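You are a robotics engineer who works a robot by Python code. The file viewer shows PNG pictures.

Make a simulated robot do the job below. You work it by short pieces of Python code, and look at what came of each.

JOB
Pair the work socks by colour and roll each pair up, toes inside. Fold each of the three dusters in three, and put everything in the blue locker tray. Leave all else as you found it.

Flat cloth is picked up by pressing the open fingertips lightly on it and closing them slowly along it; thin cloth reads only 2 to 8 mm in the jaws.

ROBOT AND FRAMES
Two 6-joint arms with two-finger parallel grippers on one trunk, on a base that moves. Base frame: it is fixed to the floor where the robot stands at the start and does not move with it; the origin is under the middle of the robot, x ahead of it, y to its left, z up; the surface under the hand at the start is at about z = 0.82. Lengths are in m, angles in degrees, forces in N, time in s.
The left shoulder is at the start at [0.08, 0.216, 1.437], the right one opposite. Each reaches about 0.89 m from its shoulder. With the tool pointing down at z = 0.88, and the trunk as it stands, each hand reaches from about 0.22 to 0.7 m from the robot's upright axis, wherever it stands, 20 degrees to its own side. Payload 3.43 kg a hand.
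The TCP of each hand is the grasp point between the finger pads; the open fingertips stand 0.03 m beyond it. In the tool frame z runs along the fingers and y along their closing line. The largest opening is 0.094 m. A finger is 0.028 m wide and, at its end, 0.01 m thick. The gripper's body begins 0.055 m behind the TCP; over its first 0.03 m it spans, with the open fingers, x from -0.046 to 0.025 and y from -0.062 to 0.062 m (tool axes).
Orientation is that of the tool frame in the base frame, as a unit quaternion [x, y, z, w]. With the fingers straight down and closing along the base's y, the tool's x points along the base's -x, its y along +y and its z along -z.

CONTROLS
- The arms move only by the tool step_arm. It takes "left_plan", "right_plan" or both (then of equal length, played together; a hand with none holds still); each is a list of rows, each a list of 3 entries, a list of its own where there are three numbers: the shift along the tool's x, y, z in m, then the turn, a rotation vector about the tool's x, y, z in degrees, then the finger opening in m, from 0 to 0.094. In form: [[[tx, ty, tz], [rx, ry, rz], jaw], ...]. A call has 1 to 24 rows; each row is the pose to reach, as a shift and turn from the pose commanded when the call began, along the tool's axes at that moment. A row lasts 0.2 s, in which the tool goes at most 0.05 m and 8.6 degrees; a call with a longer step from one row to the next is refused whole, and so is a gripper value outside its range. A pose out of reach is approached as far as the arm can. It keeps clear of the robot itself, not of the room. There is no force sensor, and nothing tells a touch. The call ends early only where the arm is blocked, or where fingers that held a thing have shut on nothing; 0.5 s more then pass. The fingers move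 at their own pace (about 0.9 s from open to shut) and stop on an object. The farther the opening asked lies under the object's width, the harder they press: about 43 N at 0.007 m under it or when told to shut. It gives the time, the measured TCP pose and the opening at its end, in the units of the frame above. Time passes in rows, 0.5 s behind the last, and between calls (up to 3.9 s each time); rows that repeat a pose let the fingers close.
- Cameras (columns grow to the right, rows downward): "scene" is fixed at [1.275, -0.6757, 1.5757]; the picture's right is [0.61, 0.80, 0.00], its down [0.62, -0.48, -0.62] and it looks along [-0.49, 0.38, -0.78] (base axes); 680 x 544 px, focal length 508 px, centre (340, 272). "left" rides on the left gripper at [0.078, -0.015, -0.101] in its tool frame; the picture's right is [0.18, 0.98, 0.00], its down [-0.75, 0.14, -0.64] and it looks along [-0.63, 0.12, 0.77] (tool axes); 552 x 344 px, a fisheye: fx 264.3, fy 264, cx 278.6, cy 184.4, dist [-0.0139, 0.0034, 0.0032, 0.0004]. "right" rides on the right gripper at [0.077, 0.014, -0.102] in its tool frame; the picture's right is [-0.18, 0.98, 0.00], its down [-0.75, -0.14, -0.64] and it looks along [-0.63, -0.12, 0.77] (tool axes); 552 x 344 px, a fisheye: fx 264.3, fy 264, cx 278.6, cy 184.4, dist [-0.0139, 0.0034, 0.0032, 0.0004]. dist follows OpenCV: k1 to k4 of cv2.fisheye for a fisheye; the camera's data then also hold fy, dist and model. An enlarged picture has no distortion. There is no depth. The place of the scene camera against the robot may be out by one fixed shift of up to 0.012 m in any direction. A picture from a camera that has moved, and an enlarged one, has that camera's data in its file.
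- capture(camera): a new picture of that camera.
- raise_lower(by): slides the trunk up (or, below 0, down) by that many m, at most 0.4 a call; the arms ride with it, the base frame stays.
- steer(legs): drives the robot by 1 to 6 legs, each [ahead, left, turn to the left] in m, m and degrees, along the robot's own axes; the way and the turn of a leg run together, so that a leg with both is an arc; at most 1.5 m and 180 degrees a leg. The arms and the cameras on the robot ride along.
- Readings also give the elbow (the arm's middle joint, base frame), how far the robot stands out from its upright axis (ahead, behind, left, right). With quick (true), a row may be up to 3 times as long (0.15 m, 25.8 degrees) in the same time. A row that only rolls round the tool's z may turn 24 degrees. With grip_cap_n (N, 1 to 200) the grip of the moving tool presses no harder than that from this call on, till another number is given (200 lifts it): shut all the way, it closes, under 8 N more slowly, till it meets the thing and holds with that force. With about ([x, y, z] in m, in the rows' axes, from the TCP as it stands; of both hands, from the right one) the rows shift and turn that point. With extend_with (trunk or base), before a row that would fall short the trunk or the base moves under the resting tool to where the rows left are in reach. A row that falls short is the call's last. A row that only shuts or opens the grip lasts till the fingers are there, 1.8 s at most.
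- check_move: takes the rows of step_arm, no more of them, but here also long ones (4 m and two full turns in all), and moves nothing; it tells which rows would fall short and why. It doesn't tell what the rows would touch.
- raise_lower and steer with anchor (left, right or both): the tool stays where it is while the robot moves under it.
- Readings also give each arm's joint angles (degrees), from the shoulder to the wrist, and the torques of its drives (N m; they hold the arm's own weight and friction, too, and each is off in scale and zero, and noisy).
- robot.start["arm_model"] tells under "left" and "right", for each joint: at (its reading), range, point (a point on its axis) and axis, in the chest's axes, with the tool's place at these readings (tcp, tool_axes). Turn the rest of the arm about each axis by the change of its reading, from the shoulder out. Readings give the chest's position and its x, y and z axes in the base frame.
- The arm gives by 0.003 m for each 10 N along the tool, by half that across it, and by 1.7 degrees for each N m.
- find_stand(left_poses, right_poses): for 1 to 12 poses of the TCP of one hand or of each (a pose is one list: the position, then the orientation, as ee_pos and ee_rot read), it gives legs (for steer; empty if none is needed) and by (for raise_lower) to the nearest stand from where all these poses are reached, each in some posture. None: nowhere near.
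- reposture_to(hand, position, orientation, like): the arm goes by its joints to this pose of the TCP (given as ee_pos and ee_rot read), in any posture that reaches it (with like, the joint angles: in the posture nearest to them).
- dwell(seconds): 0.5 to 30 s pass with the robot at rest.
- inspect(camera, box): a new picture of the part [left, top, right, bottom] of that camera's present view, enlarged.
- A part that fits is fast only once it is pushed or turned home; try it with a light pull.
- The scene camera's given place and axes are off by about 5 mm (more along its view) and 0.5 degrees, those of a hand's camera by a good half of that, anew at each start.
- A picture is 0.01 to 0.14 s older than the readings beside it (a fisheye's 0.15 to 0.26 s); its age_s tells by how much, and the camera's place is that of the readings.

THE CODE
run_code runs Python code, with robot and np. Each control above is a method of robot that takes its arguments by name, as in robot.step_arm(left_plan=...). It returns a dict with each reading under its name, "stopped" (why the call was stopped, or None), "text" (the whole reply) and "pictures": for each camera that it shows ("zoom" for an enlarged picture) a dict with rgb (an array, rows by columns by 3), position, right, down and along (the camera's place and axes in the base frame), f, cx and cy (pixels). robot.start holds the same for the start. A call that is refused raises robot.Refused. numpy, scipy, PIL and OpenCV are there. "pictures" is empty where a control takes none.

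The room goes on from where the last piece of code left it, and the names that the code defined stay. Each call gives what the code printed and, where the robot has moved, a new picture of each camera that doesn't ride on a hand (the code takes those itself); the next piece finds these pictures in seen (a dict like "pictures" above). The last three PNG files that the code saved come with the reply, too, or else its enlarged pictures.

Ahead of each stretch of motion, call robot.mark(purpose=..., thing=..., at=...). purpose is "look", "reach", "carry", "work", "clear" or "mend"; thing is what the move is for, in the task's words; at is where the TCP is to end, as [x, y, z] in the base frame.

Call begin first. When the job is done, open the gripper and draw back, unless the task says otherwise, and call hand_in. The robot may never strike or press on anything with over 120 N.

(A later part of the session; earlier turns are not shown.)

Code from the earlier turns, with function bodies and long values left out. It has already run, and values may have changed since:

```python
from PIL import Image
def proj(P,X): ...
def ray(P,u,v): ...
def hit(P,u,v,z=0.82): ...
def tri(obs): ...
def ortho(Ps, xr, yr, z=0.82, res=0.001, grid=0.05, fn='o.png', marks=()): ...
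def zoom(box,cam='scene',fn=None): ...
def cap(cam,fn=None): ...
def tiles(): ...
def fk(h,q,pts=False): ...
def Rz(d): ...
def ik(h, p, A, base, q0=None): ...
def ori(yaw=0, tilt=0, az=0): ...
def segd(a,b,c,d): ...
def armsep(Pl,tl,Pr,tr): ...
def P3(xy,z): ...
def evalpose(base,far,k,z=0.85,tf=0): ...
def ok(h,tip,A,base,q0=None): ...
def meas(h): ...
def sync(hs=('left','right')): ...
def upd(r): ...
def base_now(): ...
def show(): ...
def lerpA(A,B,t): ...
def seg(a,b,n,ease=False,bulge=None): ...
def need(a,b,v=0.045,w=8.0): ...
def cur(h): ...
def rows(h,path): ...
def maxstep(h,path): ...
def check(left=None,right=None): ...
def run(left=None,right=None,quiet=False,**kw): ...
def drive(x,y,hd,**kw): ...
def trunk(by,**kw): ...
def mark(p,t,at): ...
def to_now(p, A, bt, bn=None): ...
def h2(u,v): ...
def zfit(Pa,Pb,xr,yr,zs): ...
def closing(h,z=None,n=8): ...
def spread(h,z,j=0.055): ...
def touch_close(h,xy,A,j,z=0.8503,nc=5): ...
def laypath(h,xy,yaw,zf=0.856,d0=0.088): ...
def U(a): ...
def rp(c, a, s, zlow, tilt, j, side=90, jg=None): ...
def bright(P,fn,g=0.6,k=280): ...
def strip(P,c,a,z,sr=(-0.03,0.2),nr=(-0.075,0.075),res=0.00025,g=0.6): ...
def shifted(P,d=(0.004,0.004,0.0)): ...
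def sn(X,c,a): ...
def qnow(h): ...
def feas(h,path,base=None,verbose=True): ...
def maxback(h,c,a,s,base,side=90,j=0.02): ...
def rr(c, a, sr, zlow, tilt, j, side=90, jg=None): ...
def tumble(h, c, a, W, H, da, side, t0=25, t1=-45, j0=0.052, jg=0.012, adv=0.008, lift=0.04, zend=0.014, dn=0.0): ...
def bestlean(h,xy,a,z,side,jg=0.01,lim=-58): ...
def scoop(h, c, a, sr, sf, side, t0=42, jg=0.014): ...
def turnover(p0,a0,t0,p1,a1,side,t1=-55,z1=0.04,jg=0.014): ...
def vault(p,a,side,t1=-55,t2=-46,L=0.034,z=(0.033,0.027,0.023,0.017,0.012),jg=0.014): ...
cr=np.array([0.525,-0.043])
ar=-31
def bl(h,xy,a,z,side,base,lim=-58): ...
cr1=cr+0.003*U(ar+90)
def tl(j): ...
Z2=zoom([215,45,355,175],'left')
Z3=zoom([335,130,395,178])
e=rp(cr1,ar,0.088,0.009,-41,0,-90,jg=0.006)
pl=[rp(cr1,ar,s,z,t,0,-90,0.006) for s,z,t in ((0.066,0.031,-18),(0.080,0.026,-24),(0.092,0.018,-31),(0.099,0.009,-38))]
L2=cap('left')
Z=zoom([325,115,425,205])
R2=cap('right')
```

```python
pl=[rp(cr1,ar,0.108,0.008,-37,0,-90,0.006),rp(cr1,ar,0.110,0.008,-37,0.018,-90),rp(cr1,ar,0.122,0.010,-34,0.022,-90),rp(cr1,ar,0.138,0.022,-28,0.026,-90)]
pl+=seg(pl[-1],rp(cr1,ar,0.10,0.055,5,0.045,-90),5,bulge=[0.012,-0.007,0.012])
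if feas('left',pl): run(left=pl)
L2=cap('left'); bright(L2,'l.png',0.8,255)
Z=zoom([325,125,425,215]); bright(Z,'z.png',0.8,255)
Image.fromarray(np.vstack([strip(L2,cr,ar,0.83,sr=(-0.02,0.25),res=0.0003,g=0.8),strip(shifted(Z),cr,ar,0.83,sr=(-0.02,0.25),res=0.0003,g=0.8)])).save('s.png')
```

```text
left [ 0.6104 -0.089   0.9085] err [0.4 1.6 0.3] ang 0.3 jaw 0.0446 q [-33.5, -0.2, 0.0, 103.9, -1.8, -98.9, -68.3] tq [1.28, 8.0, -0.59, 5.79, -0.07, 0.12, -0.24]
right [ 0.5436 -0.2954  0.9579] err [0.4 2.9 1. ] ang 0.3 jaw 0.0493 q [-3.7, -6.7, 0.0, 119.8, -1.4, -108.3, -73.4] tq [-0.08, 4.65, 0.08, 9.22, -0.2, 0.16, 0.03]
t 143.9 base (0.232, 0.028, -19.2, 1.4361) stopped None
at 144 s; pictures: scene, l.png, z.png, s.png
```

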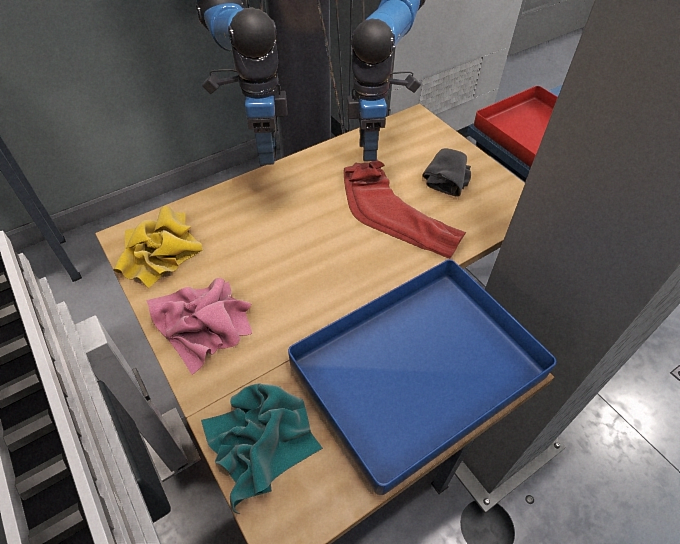

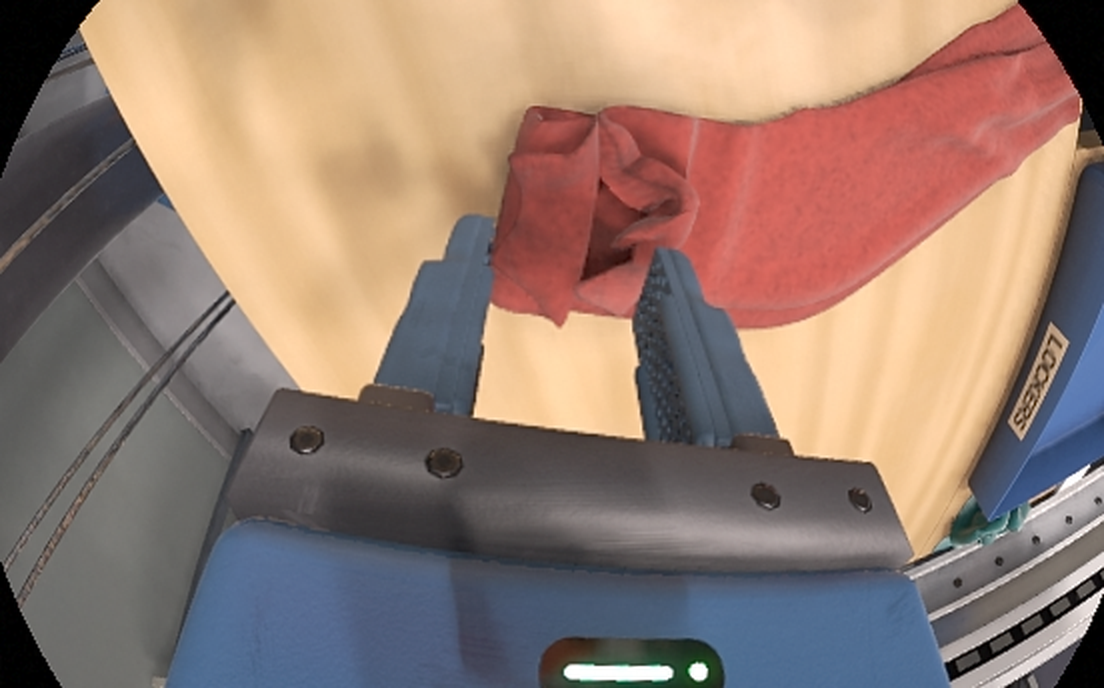

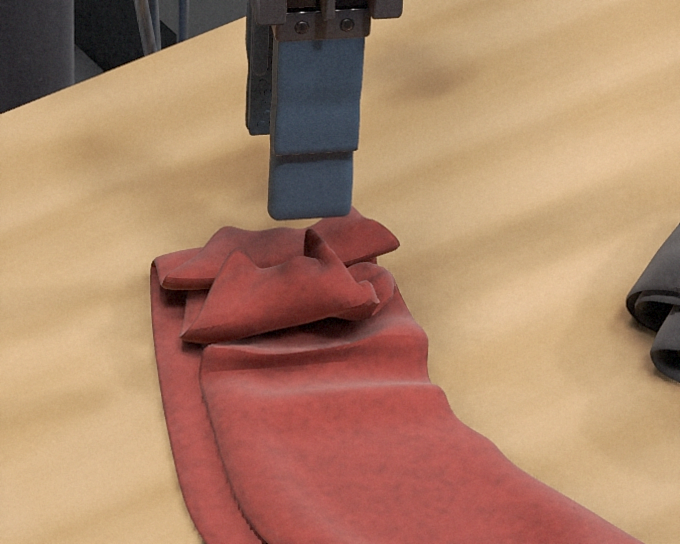

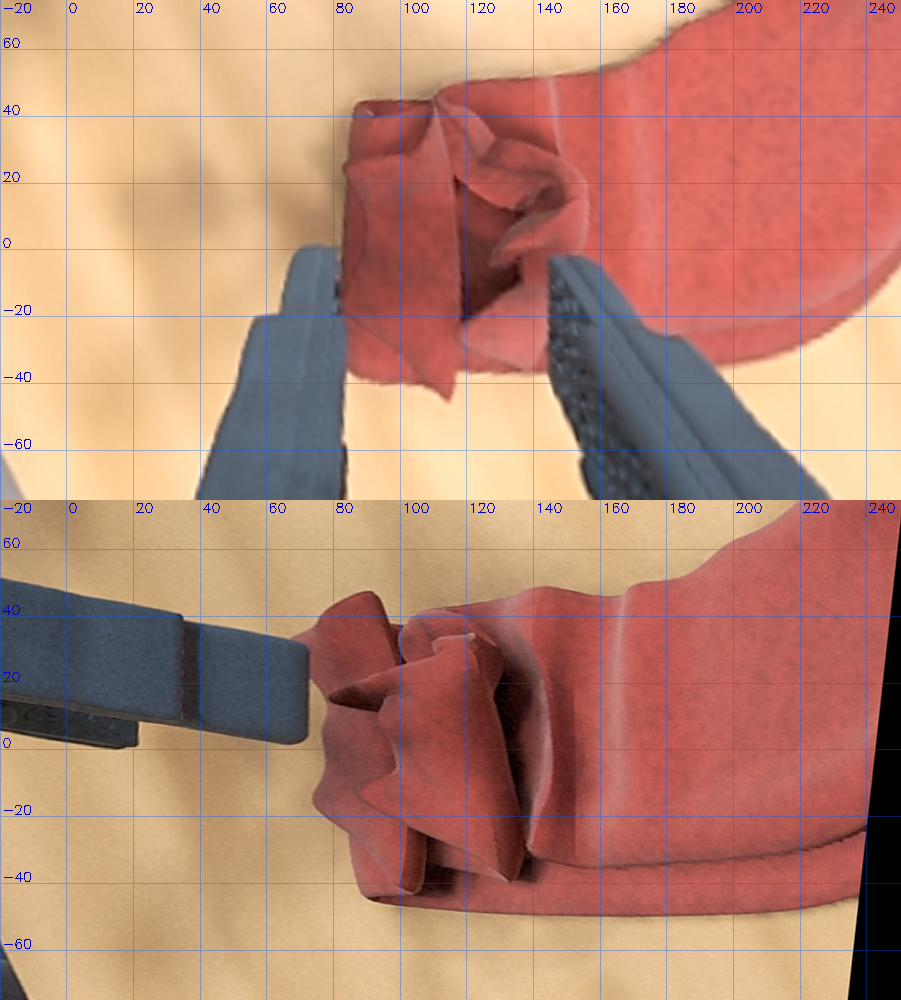

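```python
pa,p0=scoop('left',cr1,ar,0.076,0.140,-90,t0=30)
b=base_now()
for cz in (1.436,1.45,1.465):
  for s1 in (0.07,0.085,0.10):
    for dn in (0.0,0.02):
      p1=cr1+s1*U(ar)+dn*U(ar+90); res=None
      for t1 in (-56,-52,-48,-44):
        pb=turnover(p0,ar,30,p1,ar+8,-90,t1=t1,z1=0.036)+vault(p1,ar+8,-90,t1,t1+10,L=0.028)
        if feas('left',pb,b[:3]+(cz,),False): res=t1;break
      print(cz,s1,dn,res)
```

```text
1.436 0.07 0.0 None
1.436 0.07 0.02 None
1.436 0.085 0.0 None
1.436 0.085 0.02 None
1.436 0.1 0.0 None
1.436 0.1 0.02 None
1.45 0.07 0.0 None
1.45 0.07 0.02 None
1.45 0.085 0.0 -48
1.45 0.085 0.02 None
1.45 0.1 0.0 -44
1.45 0.1 0.02 -48
1.465 0.07 0.0 -48
1.465 0.07 0.02 -48
1.465 0.085 0.0 -44
1.465 0.085 0.02 -48
1.465 0.1 0.0 -44
1.465 0.1 0.02 -44
at 144 s; pictures: none, as the robot has not moved
```

```python
p1=cr1+0.09*U(ar)+0.006*U(ar+90); a1=ar+5
mark('work','red pair of socks, second turn',P3(p1,0.885))
trunk(0.016)
pa,p0=scoop('left',cr1,ar,0.076,0.140,-90,t0=30)
pb=turnover(p0,ar,30,p1,a1,-90,t1=-48,z1=0.036)
print(len(pa),len(pb),maxstep('left',pa+pb))
if feas('left',pa+pb): run(left=pa+pb)
L2=cap('left'); bright(L2,'l.png',0.8,255)
Z=zoom([315,115,435,215]); bright(Z,'z.png',0.8,255)
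```

```text
left [ 0.6104 -0.089   0.9241] err [0. 0. 0.] ang 0.0 jaw 0.0446 q [-33.5, -0.2, 0.0, 103.8, -1.8, -98.9, -68.4] tq [0.08, 7.55, 0.21, 6.52, -0.16, 0.11, -0.17]
right [ 0.5434 -0.2952  0.9733] err [0. 0. 0.] ang 0.0 jaw 0.0493 q [-3.7, -6.8, 0.0, 119.8, -1.4, -108.2, -73.3] tq [0.03, 5.23, 0.0, 9.28, -0.21, -0.03, 0.04]
t 144.7 base (0.232, 0.028, -19.2, 1.4519) stopped None
13 10 (np.float64(0.012243125949218012), np.float64(7.815984504694089))
left [ 0.6268 -0.0922  0.8894] err [-0.  -0.8  0.2] ang 0.4 jaw 0.0071 q [-24.1, 36.8, 0.0, 30.6, 13.9, -113.2, -72.8] tq [0.29, 15.98, -0.67, 4.37, 0.04, -0.71, -0.16]
right [ 0.5434 -0.2951  0.9737] err [0.  0.1 0.4] ang 0.2 jaw 0.0493 q [-3.7, -6.8, 0.0, 119.8, -1.4, -108.2, -73.4] tq [0.23, 4.98, 0.25, 8.9, -0.2, 0.12, 0.05]
t 149.9 base (0.232, 0.028, -19.2, 1.4519) stopped None
at 150 s; pictures: scene, l.png, z.png
```

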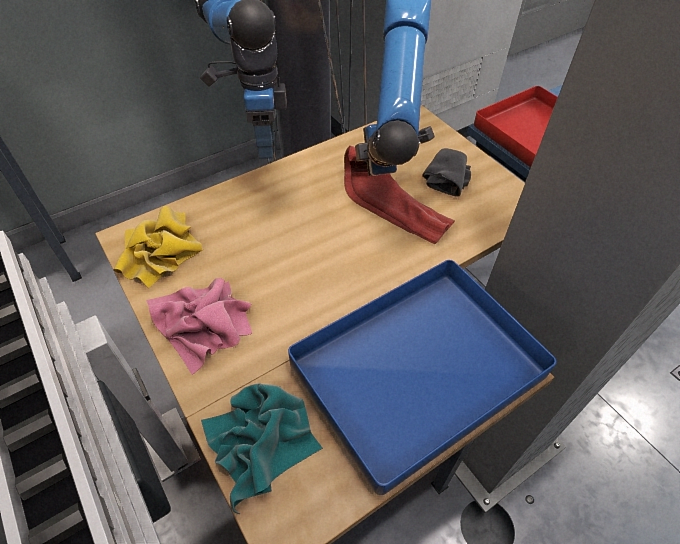

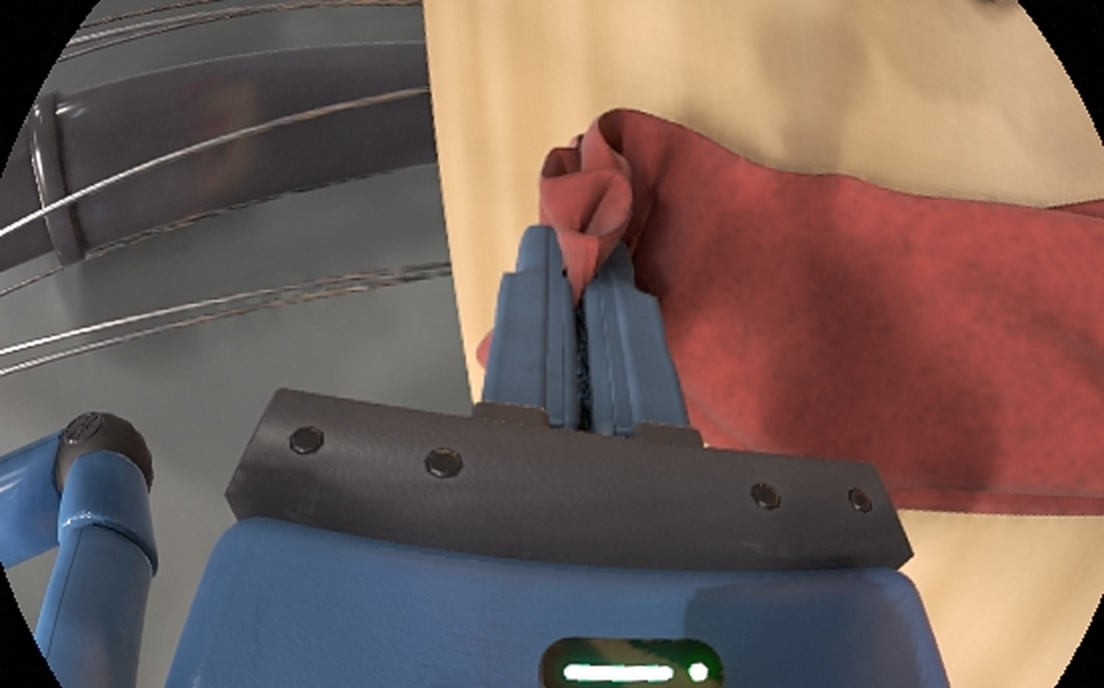

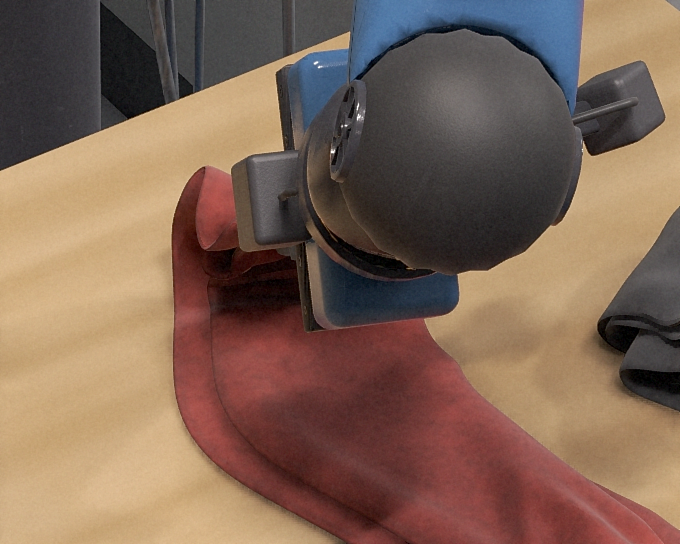

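```python
pl=vault(p1,a1,-90,-48,-37,L=0.034,z=(0.030,0.025,0.020,0.014,0.009),jg=0.008)
pl+=[rp(p1,a1,0.037,0.008,-35,0.022,-90),rp(p1,a1,0.048,0.009,-31,0.03,-90),rp(p1,a1,0.062,0.02,-25,0.034,-90)]
pl+=seg(pl[-1],rp(p1,a1,0.03,0.056,10,0.06,-90),5,bulge=[0.012,-0.006,0.014])
mark('work','red pair of socks, second turn',pl[4][0])
if feas('left',pl): run(left=pl)
L2=cap('left'); bright(L2,'l.png',0.8,255)
Z=zoom([325,125,445,235]); bright(Z,'z.png',0.8,255)
Image.fromarray(np.vstack([strip(L2,p1,a1,0.833,sr=(-0.06,0.21),res=0.0003,g=0.8),strip(shifted(Z),p1,a1,0.833,sr=(-0.06,0.21),res=0.0003,g=0.8)])).save('s.png')
```

```text
left [ 0.6287 -0.0929  0.9132] err [-0.4 -0.4  0.2] ang 0.4 jaw 0.0601 q [-33.1, -0.5, 0.0, 101.8, -4.5, -92.2, -64.3] tq [0.97, 8.22, -0.18, 5.98, -0.12, 0.16, -0.21]
right [ 0.5434 -0.2951  0.9737] err [0.  0.1 0.4] ang 0.2 jaw 0.0493 q [-3.7, -6.8, 0.0, 119.8, -1.4, -108.2, -73.4] tq [-0.08, 4.82, 0.07, 9.07, -0.26, 0.2, 0.0]
t 153.0 base (0.232, 0.028, -19.2, 1.4519) stopped None
at 153 s; pictures: scene, l.png, z.png, s.png
```

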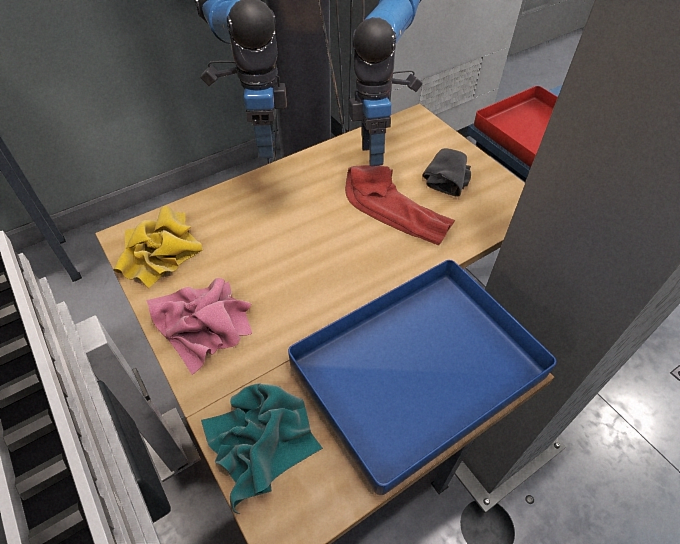

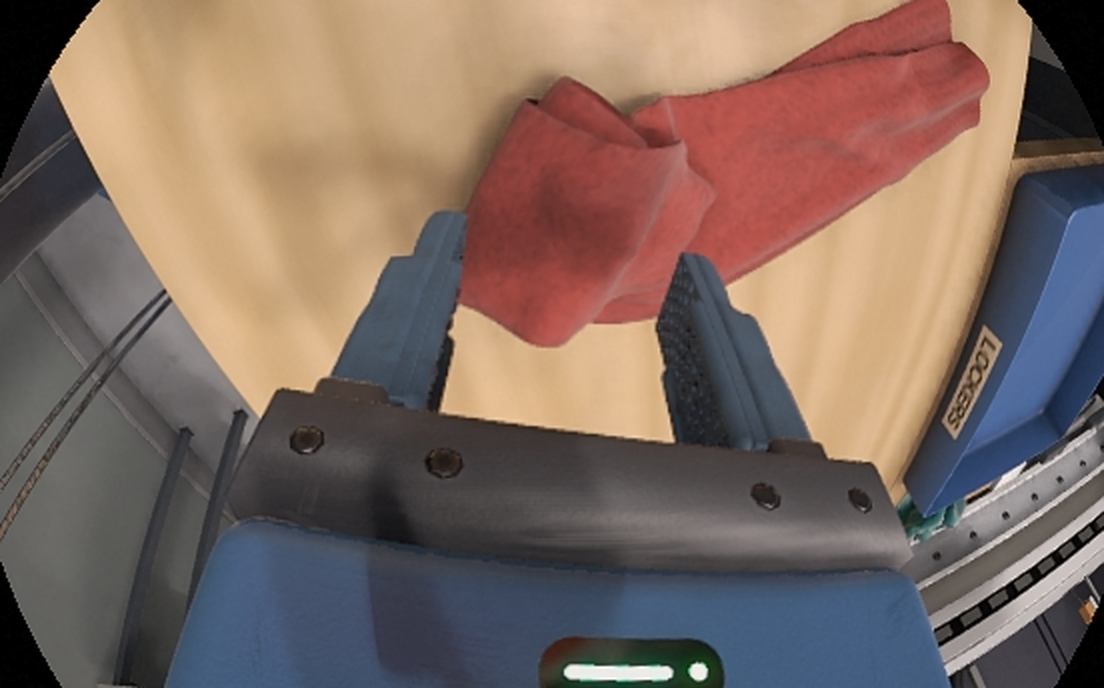

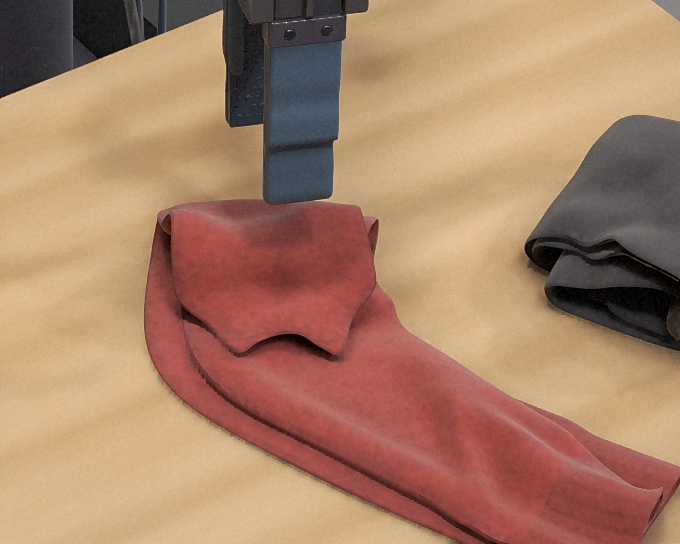

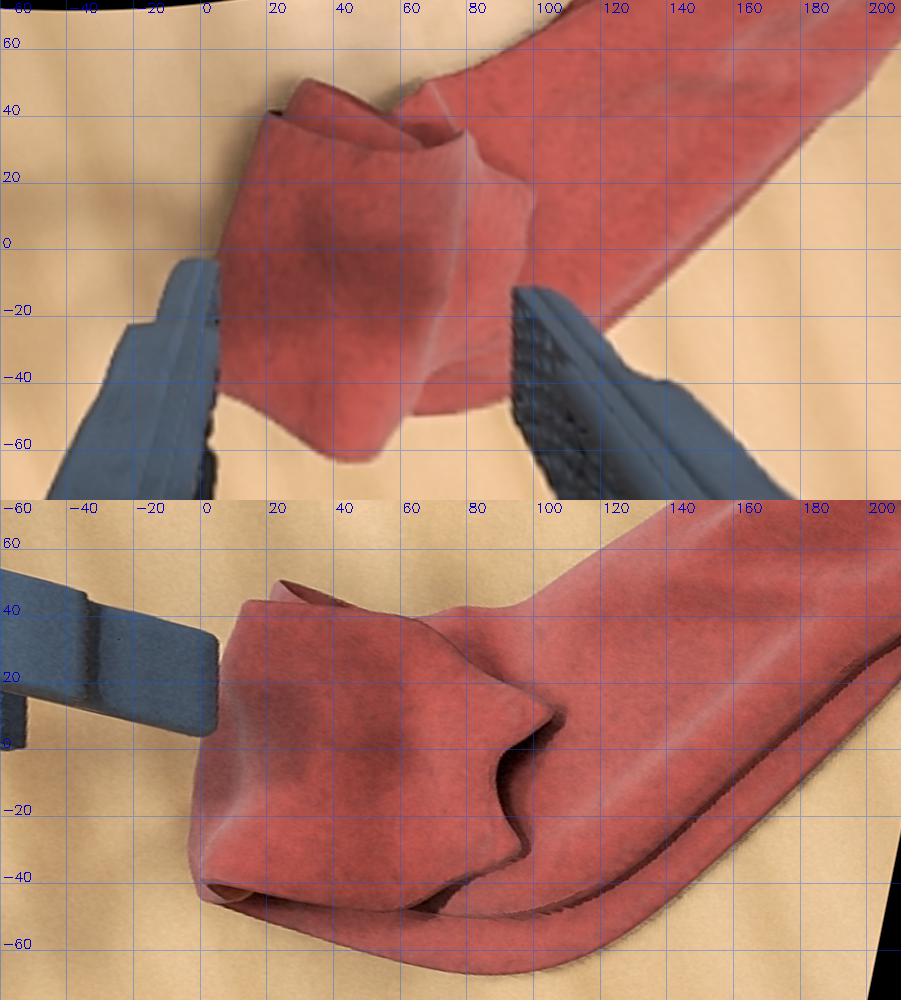

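```python
c6=p1+0.004*U(a1)-0.003*U(a1+90); a6=a1-8
pa,p0=scoop('left',c6,a6,-0.009,0.046,-90,t0=30)
print(p0)
p2=np.array([0.648,-0.100]); a2=10
for t1 in (-56,-53,-50,-47,-44):
    pb=turnover(p0,a6,30,p2,a2,-90,t1=t1,z1=0.042)
    if feas('left',pa+pb+vault(p2,a2,-90,t1,t1+10),verbose=False): break
print(t1,len(pa),len(pb),maxstep('left',pa+pb))
mark('work','red pair of socks, third turn',pb[-1][0])
if feas('left',pa+pb) and maxstep('left',pa+pb)[1]<8.55: run(left=pa+pb)
L2=cap('left'); bright(L2,'l.png',0.8,255)
Z=zoom([325,125,445,235]); bright(Z,'z.png',0.8,255)
```

```text
[ 0.64217042 -0.10842173]
-50 13 12 (np.float64(0.011385919777137337), np.float64(7.607477652804647))
left [ 0.6705 -0.0968  0.8952] err [-0.1 -0.8  0.4] ang 0.5 jaw 0.0081 q [-12.2, 34.5, 0.0, 34.9, 32.0, -107.9, -49.6] tq [0.02, 15.83, 0.23, 4.34, 0.45, -0.75, -0.1]
right [ 0.5432 -0.2951  0.9737] err [-0.2  0.1  0.4] ang 0.2 jaw 0.0493 q [-3.7, -6.8, 0.0, 119.8, -1.4, -108.3, -73.4] tq [0.18, 5.53, 0.29, 9.02, -0.18, 0.1, 0.02]
t 159.1 base (0.232, 0.028, -19.2, 1.4519) stopped None
at 159 s; pictures: scene, l.png, z.png
```

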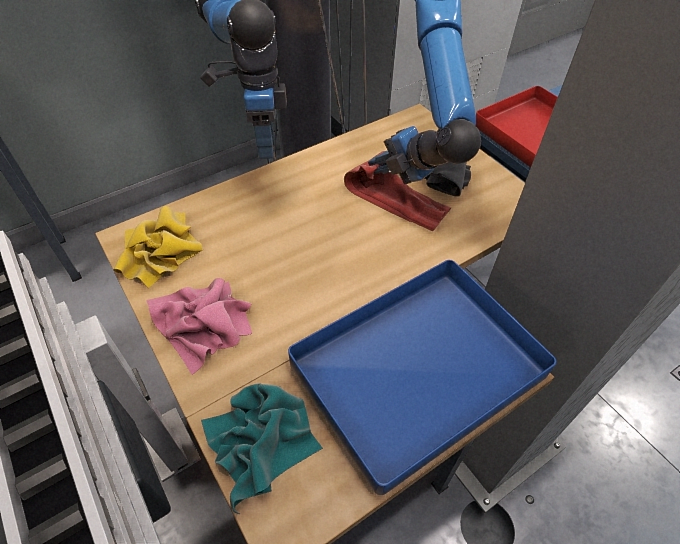

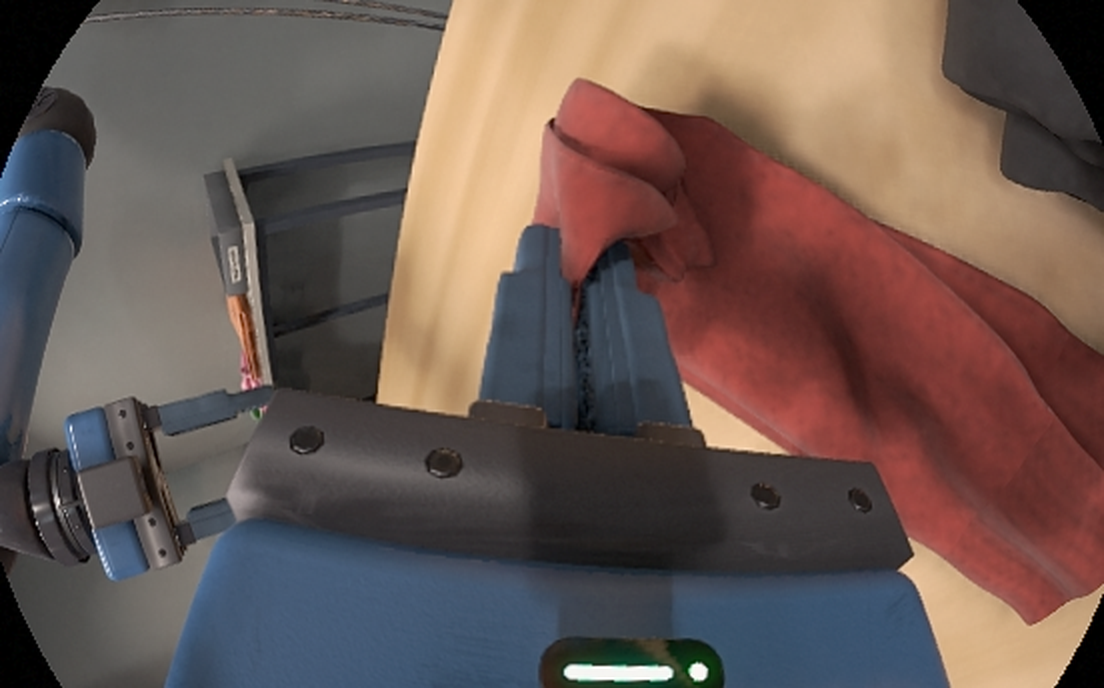

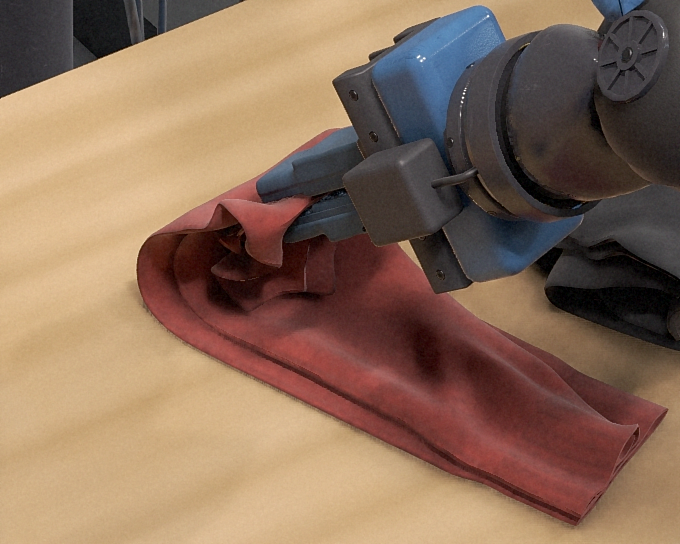

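```python
pl=[rp(p2+dn*U(a2+90),a2,s,z,t,0,-90,0.008) for s,z,t,dn in ((0.004,0.035,-49,-0.002),(0.014,0.029,-47,-0.005),(0.025,0.024,-44,-0.007),(0.034,0.017,-41,-0.008),(0.037,0.010,-38,-0.008))]
p2b=p2-0.008*U(a2+90)
pl+=[rp(p2b,a2,0.040,0.008,-36,0.022,-90),rp(p2b,a2,0.051,0.009,-32,0.03,-90),rp(p2b,a2,0.065,0.02,-26,0.034,-90)]
pl+=seg(pl[-1],rp(p2b,a2,0.03,0.056,12,0.07,-90),5,bulge=[0.012,0.002,0.014])
mark('work','red pair of socks, third turn',pl[4][0])
if feas('left',pl): run(left=pl)
L2=cap('left'); bright(L2,'l.png',0.8,255)
Z=zoom([335,140,455,240]); bright(Z,'z.png',0.8,255)
Image.fromarray(np.vstack([strip(L2,p2b,a2,0.833,sr=(-0.06,0.21),res=0.0003,g=0.8),strip(shifted(Z),p2b,a2,0.833,sr=(-0.06,0.21),res=0.0003,g=0.8)])).save('s.png')
```

```text
not feasible left [(1, np.float64(0.0039), [-12.0, 39.0, 25.0, 30.0, -101.0, -53.0]), (2, np.float64(0.0041), [-12.0, 40.0, 25.0, 28.0, -98.0, -53.0]), (3, np.float64(0.0041), [-12.0, 40.0, 25.0, 26.0, -96.0, -53.0])]
at 159 s; pictures: l.png, z.png, s.png
```

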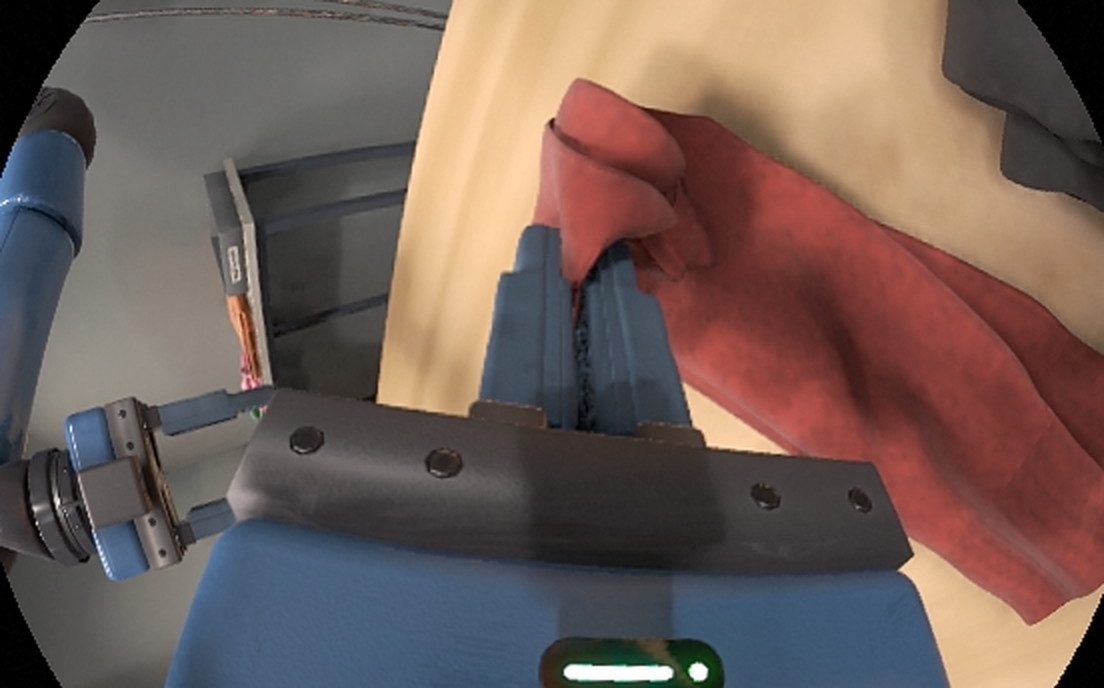

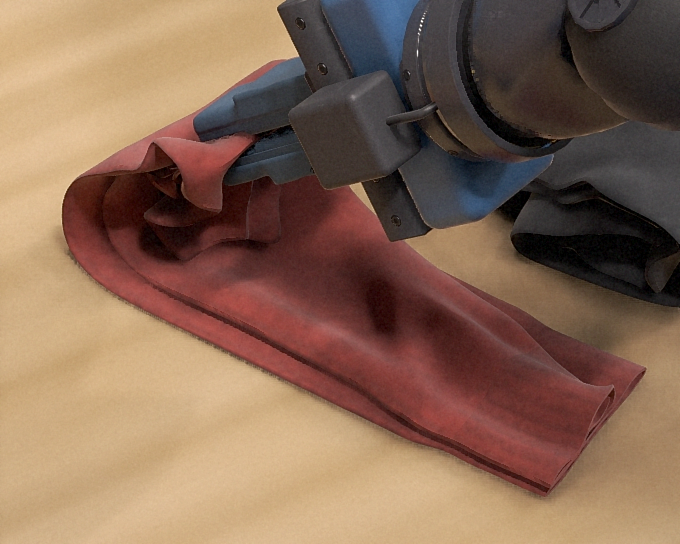

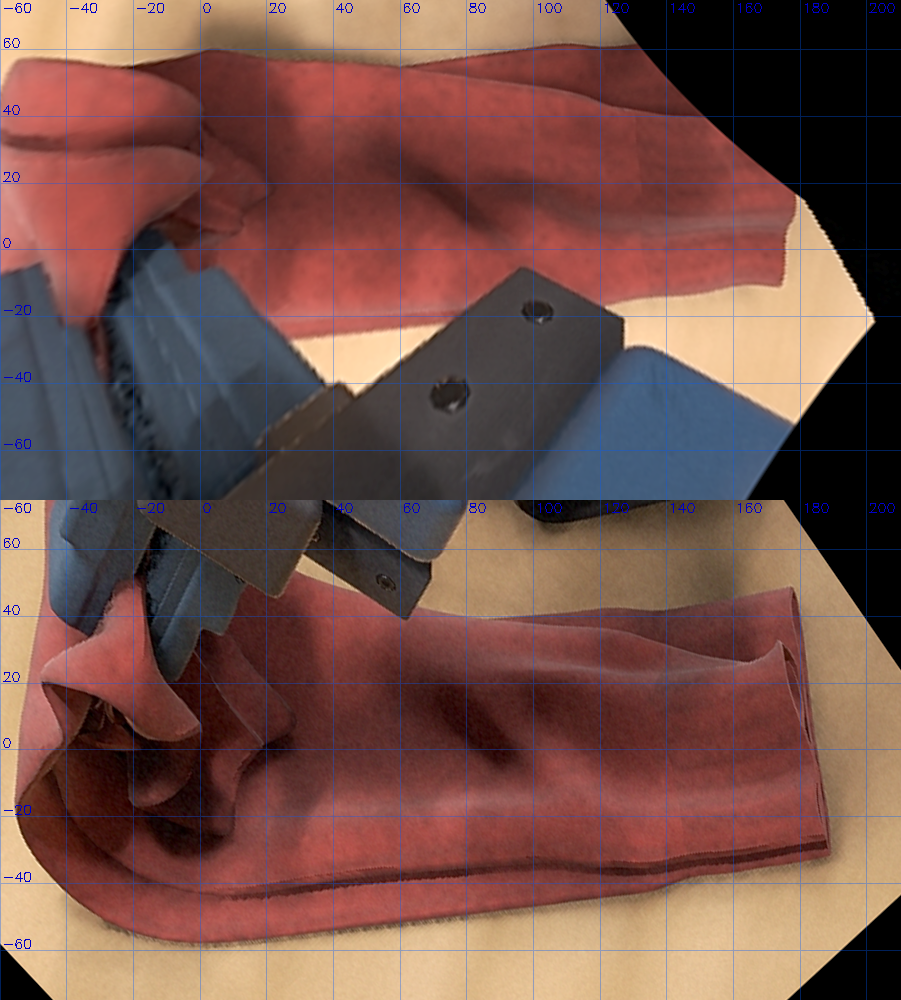

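```python
a2=14
pl=[rp(p2,a2,s,z,t,0,-90,0.008) for s,z,t in ((0.006,0.036,-48),(0.018,0.031,-45),(0.031,0.026,-42),(0.040,0.018,-39),(0.040,0.010,-38))]
pl+=[rp(p2,a2,0.043,0.008,-36,0.022,-90),rp(p2,a2,0.054,0.009,-32,0.03,-90),rp(p2,a2,0.068,0.02,-26,0.034,-90)]
pl+=seg(pl[-1],rp(p2,a2,0.03,0.056,12,0.07,-90),5,bulge=[0.012,0.002,0.014])
mark('work','red pair of socks, third turn',pl[4][0])
if feas('left',pl): run(left=pl)
L2=cap('left'); bright(L2,'l.png',0.8,255)
Z=zoom([335,140,455,240]); bright(Z,'z.png',0.8,255)
Image.fromarray(np.vstack([strip(L2,p2,a2,0.833,sr=(-0.06,0.21),res=0.0003,g=0.8),strip(shifted(Z),p2,a2,0.833,sr=(-0.06,0.21),res=0.0003,g=0.8)])).save('s.png')
```

```text
left [ 0.6705 -0.0943  0.9157] err [-0.6 -0.   0.5] ang 0.3 jaw 0.0704 q [-31.8, 6.0, 0.0, 94.3, -11.0, -94.9, -26.5] tq [0.43, 10.75, -0.37, 6.82, -0.27, 0.17, -0.27]
right [ 0.5428 -0.2951  0.9739] err [-0.6  0.1  0.6] ang 0.2 jaw 0.0493 q [-3.7, -6.8, 0.0, 119.8, -1.4, -108.3, -73.4] tq [0.07, 4.41, 0.37, 9.25, -0.21, 0.21, 0.01]
t 162.2 base (0.232, 0.028, -19.2, 1.4519) stopped None
at 162 s; pictures: scene, l.png, z.png, s.png
```

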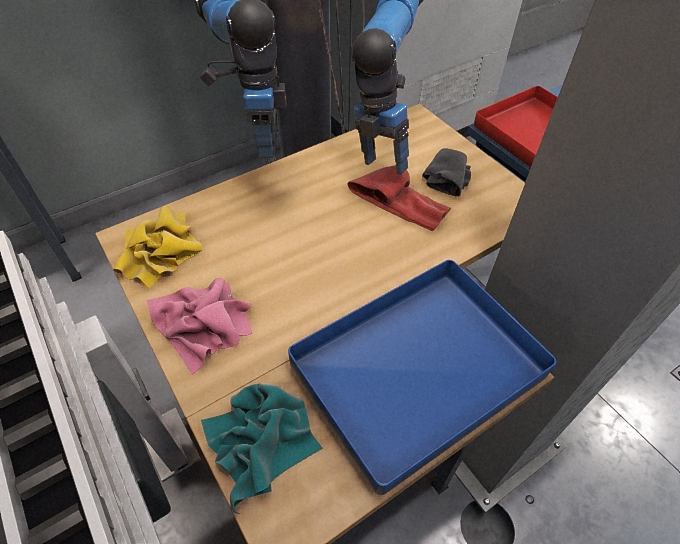

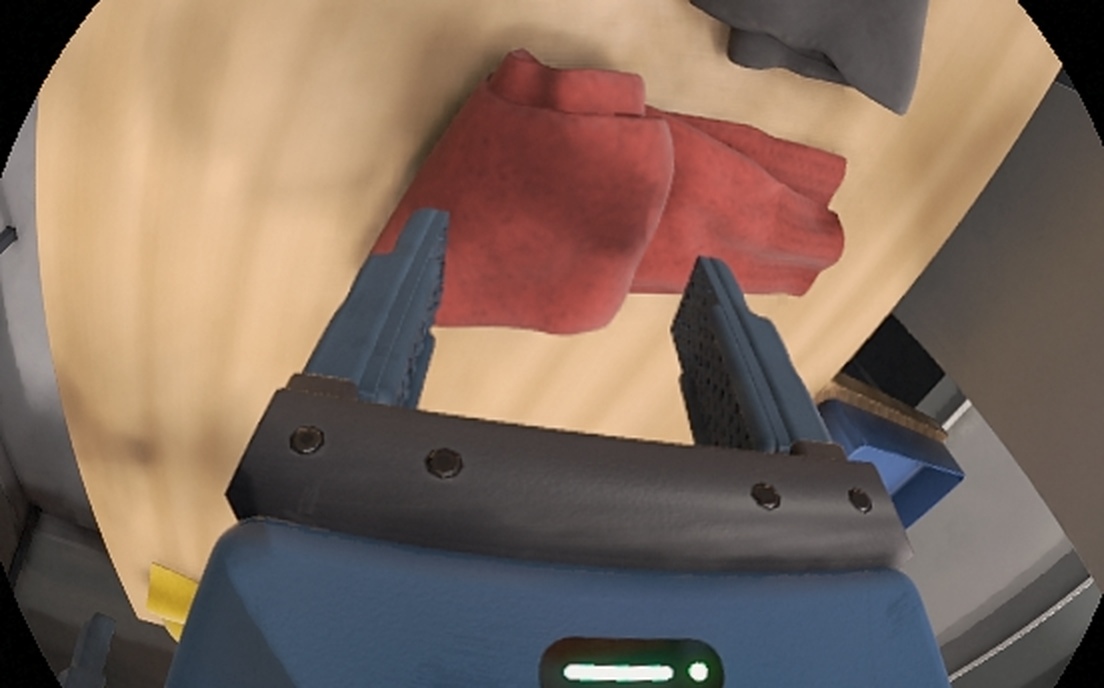

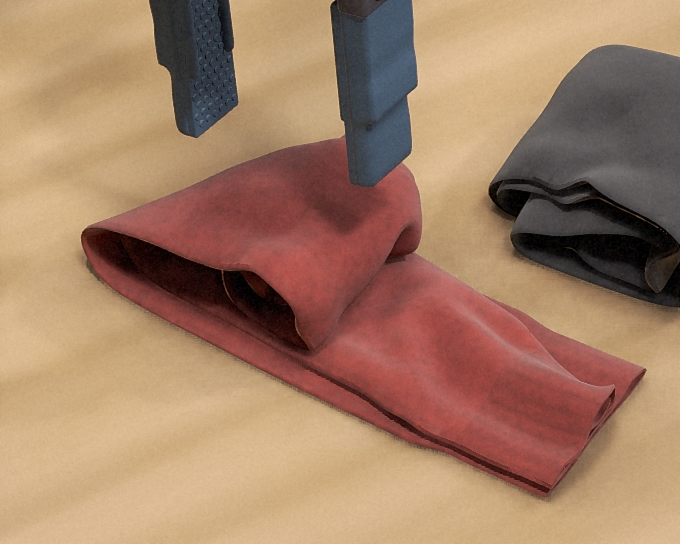

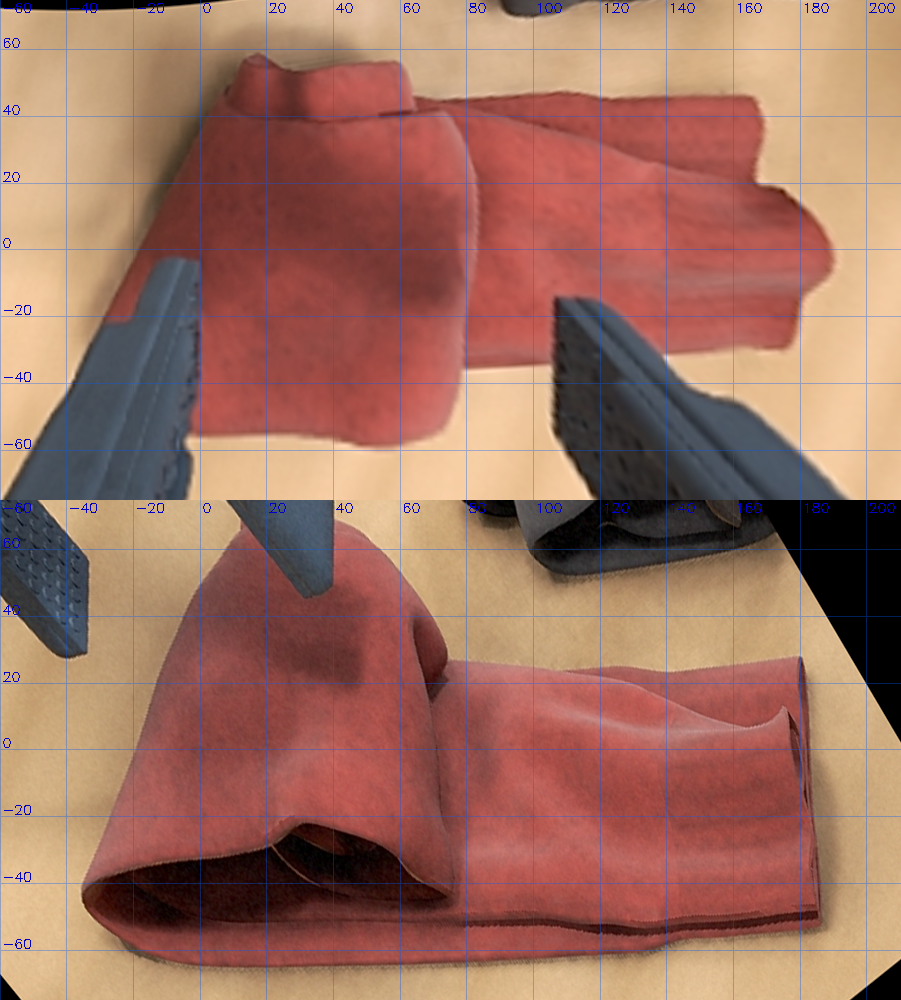

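```python
c7=p2-0.002*U(a2+90); t0=18; ct=np.cos(np.radians(t0))
g1=rr(c7,a2,0.004,0.032,t0-2,0.08,-90); g2=rr(c7,a2,0.007,0.006,t0,0.08,-90)
pa=seg(cur('left'),g1,2)+seg(g1,g2,2)
for t in np.linspace(0,1,7)[1:]:
    j=0.08+(0.022-0.08)*t; f=0.083+(0.064-0.083)*t
    pa.append(rr(c7,a2,f-j*ct,0.006-0.001*t,t0,j,-90))
pa+=[rr(c7,a2,0.062-0.01*ct,0.005,t0,0,-90,jg=0.01)]*2
p0=c7+0.057*U(a2)
p3=p2+0.0*U(a2); a3=10
for t1 in (-54,-52,-50,-47,-44):
    pb=turnover(p0,a2,t0,p3,a3,-90,t1=t1,z1=0.034,jg=0.01)
    if feas('left',pa+pb,verbose=False): break
print(t1,len(pa),len(pb),maxstep('left',pa+pb))
mark('work','red pair of socks, fourth turn',pb[-1][0])
if feas('left',pa+pb) and maxstep('left',pa+pb)[1]<8.55: run(left=pa+pb)
L2=cap('left'); bright(L2,'l.png',0.8,255)
Z=zoom([325,135,445,235]); bright(Z,'z.png',0.8,255)
```

```text
-50 12 9 (np.float64(0.012344226382816587), np.float64(7.568597246966778))
left [ 0.6704 -0.0965  0.8854] err [-0.2 -0.5  0.1] ang 0.3 jaw 0.0096 q [-12.1, 37.0, 0.0, 28.1, 31.7, -104.4, -51.9] tq [0.31, 16.32, -0.01, 4.03, 0.48, -0.65, -0.27]
right [ 0.5433 -0.2952  0.9738] err [-0.1  0.   0.5] ang 0.2 jaw 0.0493 q [-3.7, -6.8, 0.0, 119.8, -1.4, -108.3, -73.4] tq [-0.02, 5.15, 0.05, 9.03, -0.23, 0.07, -0.01]
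t 167.0 base (0.232, 0.028, -19.2, 1.4519) stopped None
at 167 s; pictures: scene, l.png, z.png
```

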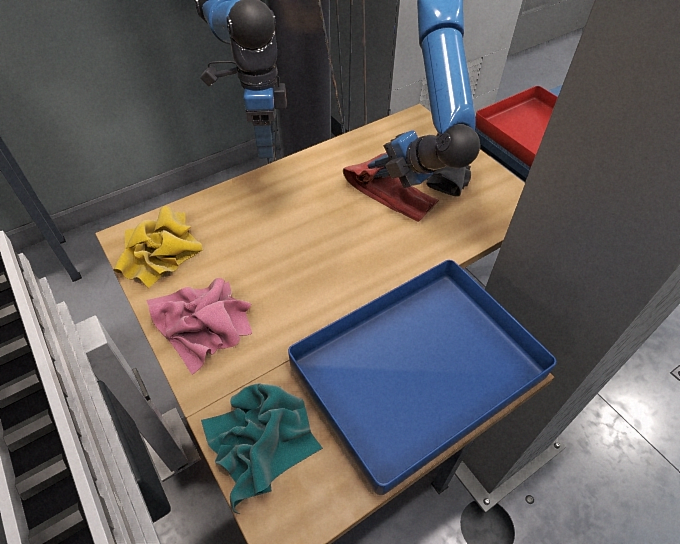

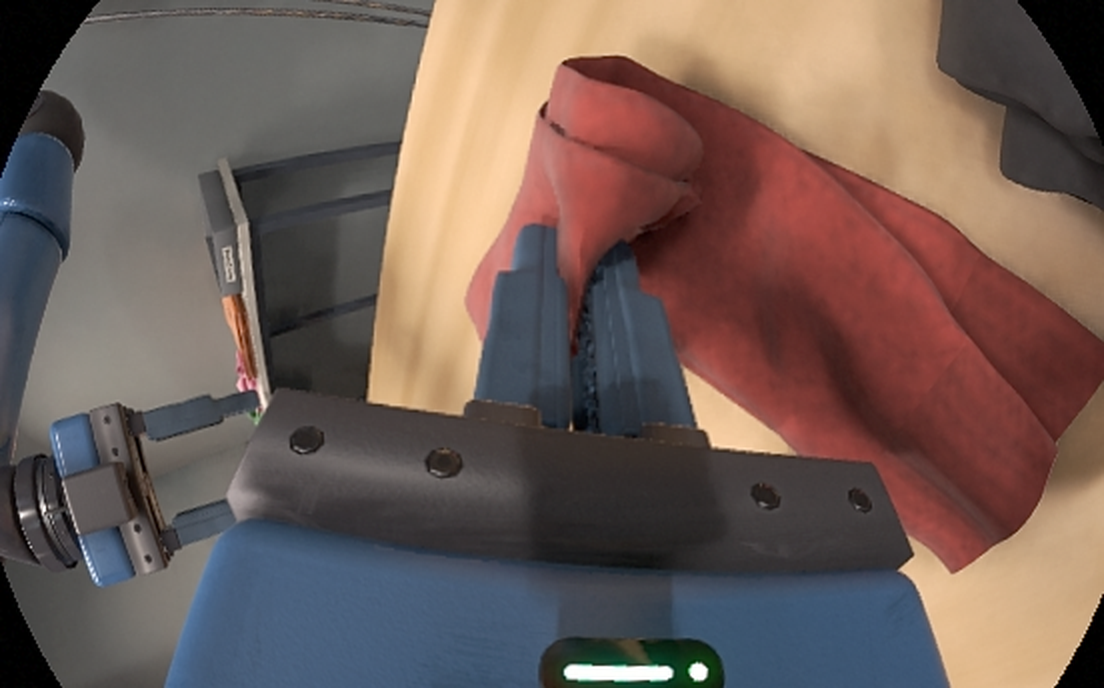

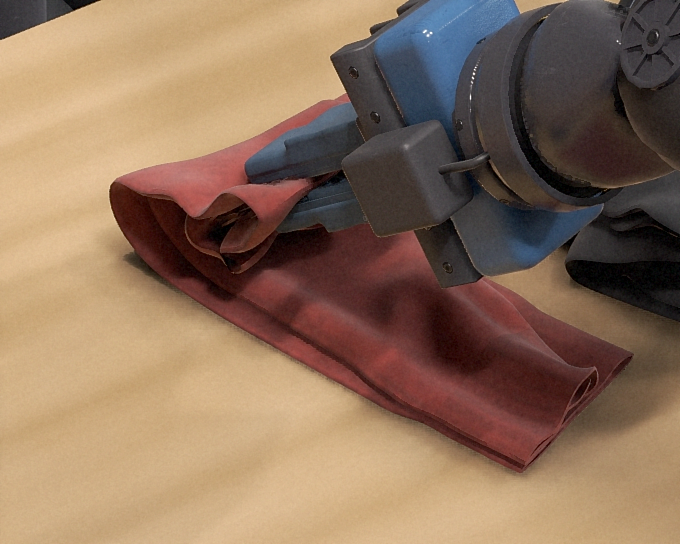

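```python
pl=[rp(p3,a3,s,z,t,0,-90,0.01) for s,z,t in ((0.002,0.028,-49),(0.008,0.022,-47),(0.015,0.016,-45),(0.019,0.010,-43))]
pl+=[rp(p3,a3,0.022,0.008,-41,0.024,-90),rp(p3,a3,0.036,0.009,-36,0.034,-90),rp(p3,a3,0.054,0.016,-30,0.04,-90),rp(p3,a3,0.066,0.034,-23,0.046,-90)]
pl+=seg(pl[-1],rp(p3,a3,0.015,0.056,14,0.08,-90),5,bulge=[0.010,0.002,0.012])
mark('work','red pair of socks, fourth turn',pl[3][0])
if feas('left',pl): run(left=pl)
L2=cap('left'); bright(L2,'l.png',0.8,255)
Z=zoom([330,140,450,235]); bright(Z,'z.png',0.8,255)
Image.fromarray(np.vstack([strip(L2,p3,a3,0.833,sr=(-0.08,0.19),res=0.0003,g=0.8),strip(shifted(Z),p3,a3,0.833,sr=(-0.08,0.19),res=0.0003,g=0.8)])).save('s.png')
```

```text
not feasible left [(0, np.float64(0.0021), [-12.0, 38.0, 25.0, 31.0, -102.0, -53.0]), (1, np.float64(0.0024), [-12.0, 38.0, 25.0, 30.0, -100.0, -53.0]), (2, np.float64(0.0032), [-12.0, 38.0, 25.0, 28.0, -98.0, -53.0]), (3, np.float64(0.0027), [-12.0, 38.0, 25.0, 27.0, -97.0, -53.0])]
at 167 s; pictures: l.png, z.png, s.png
```

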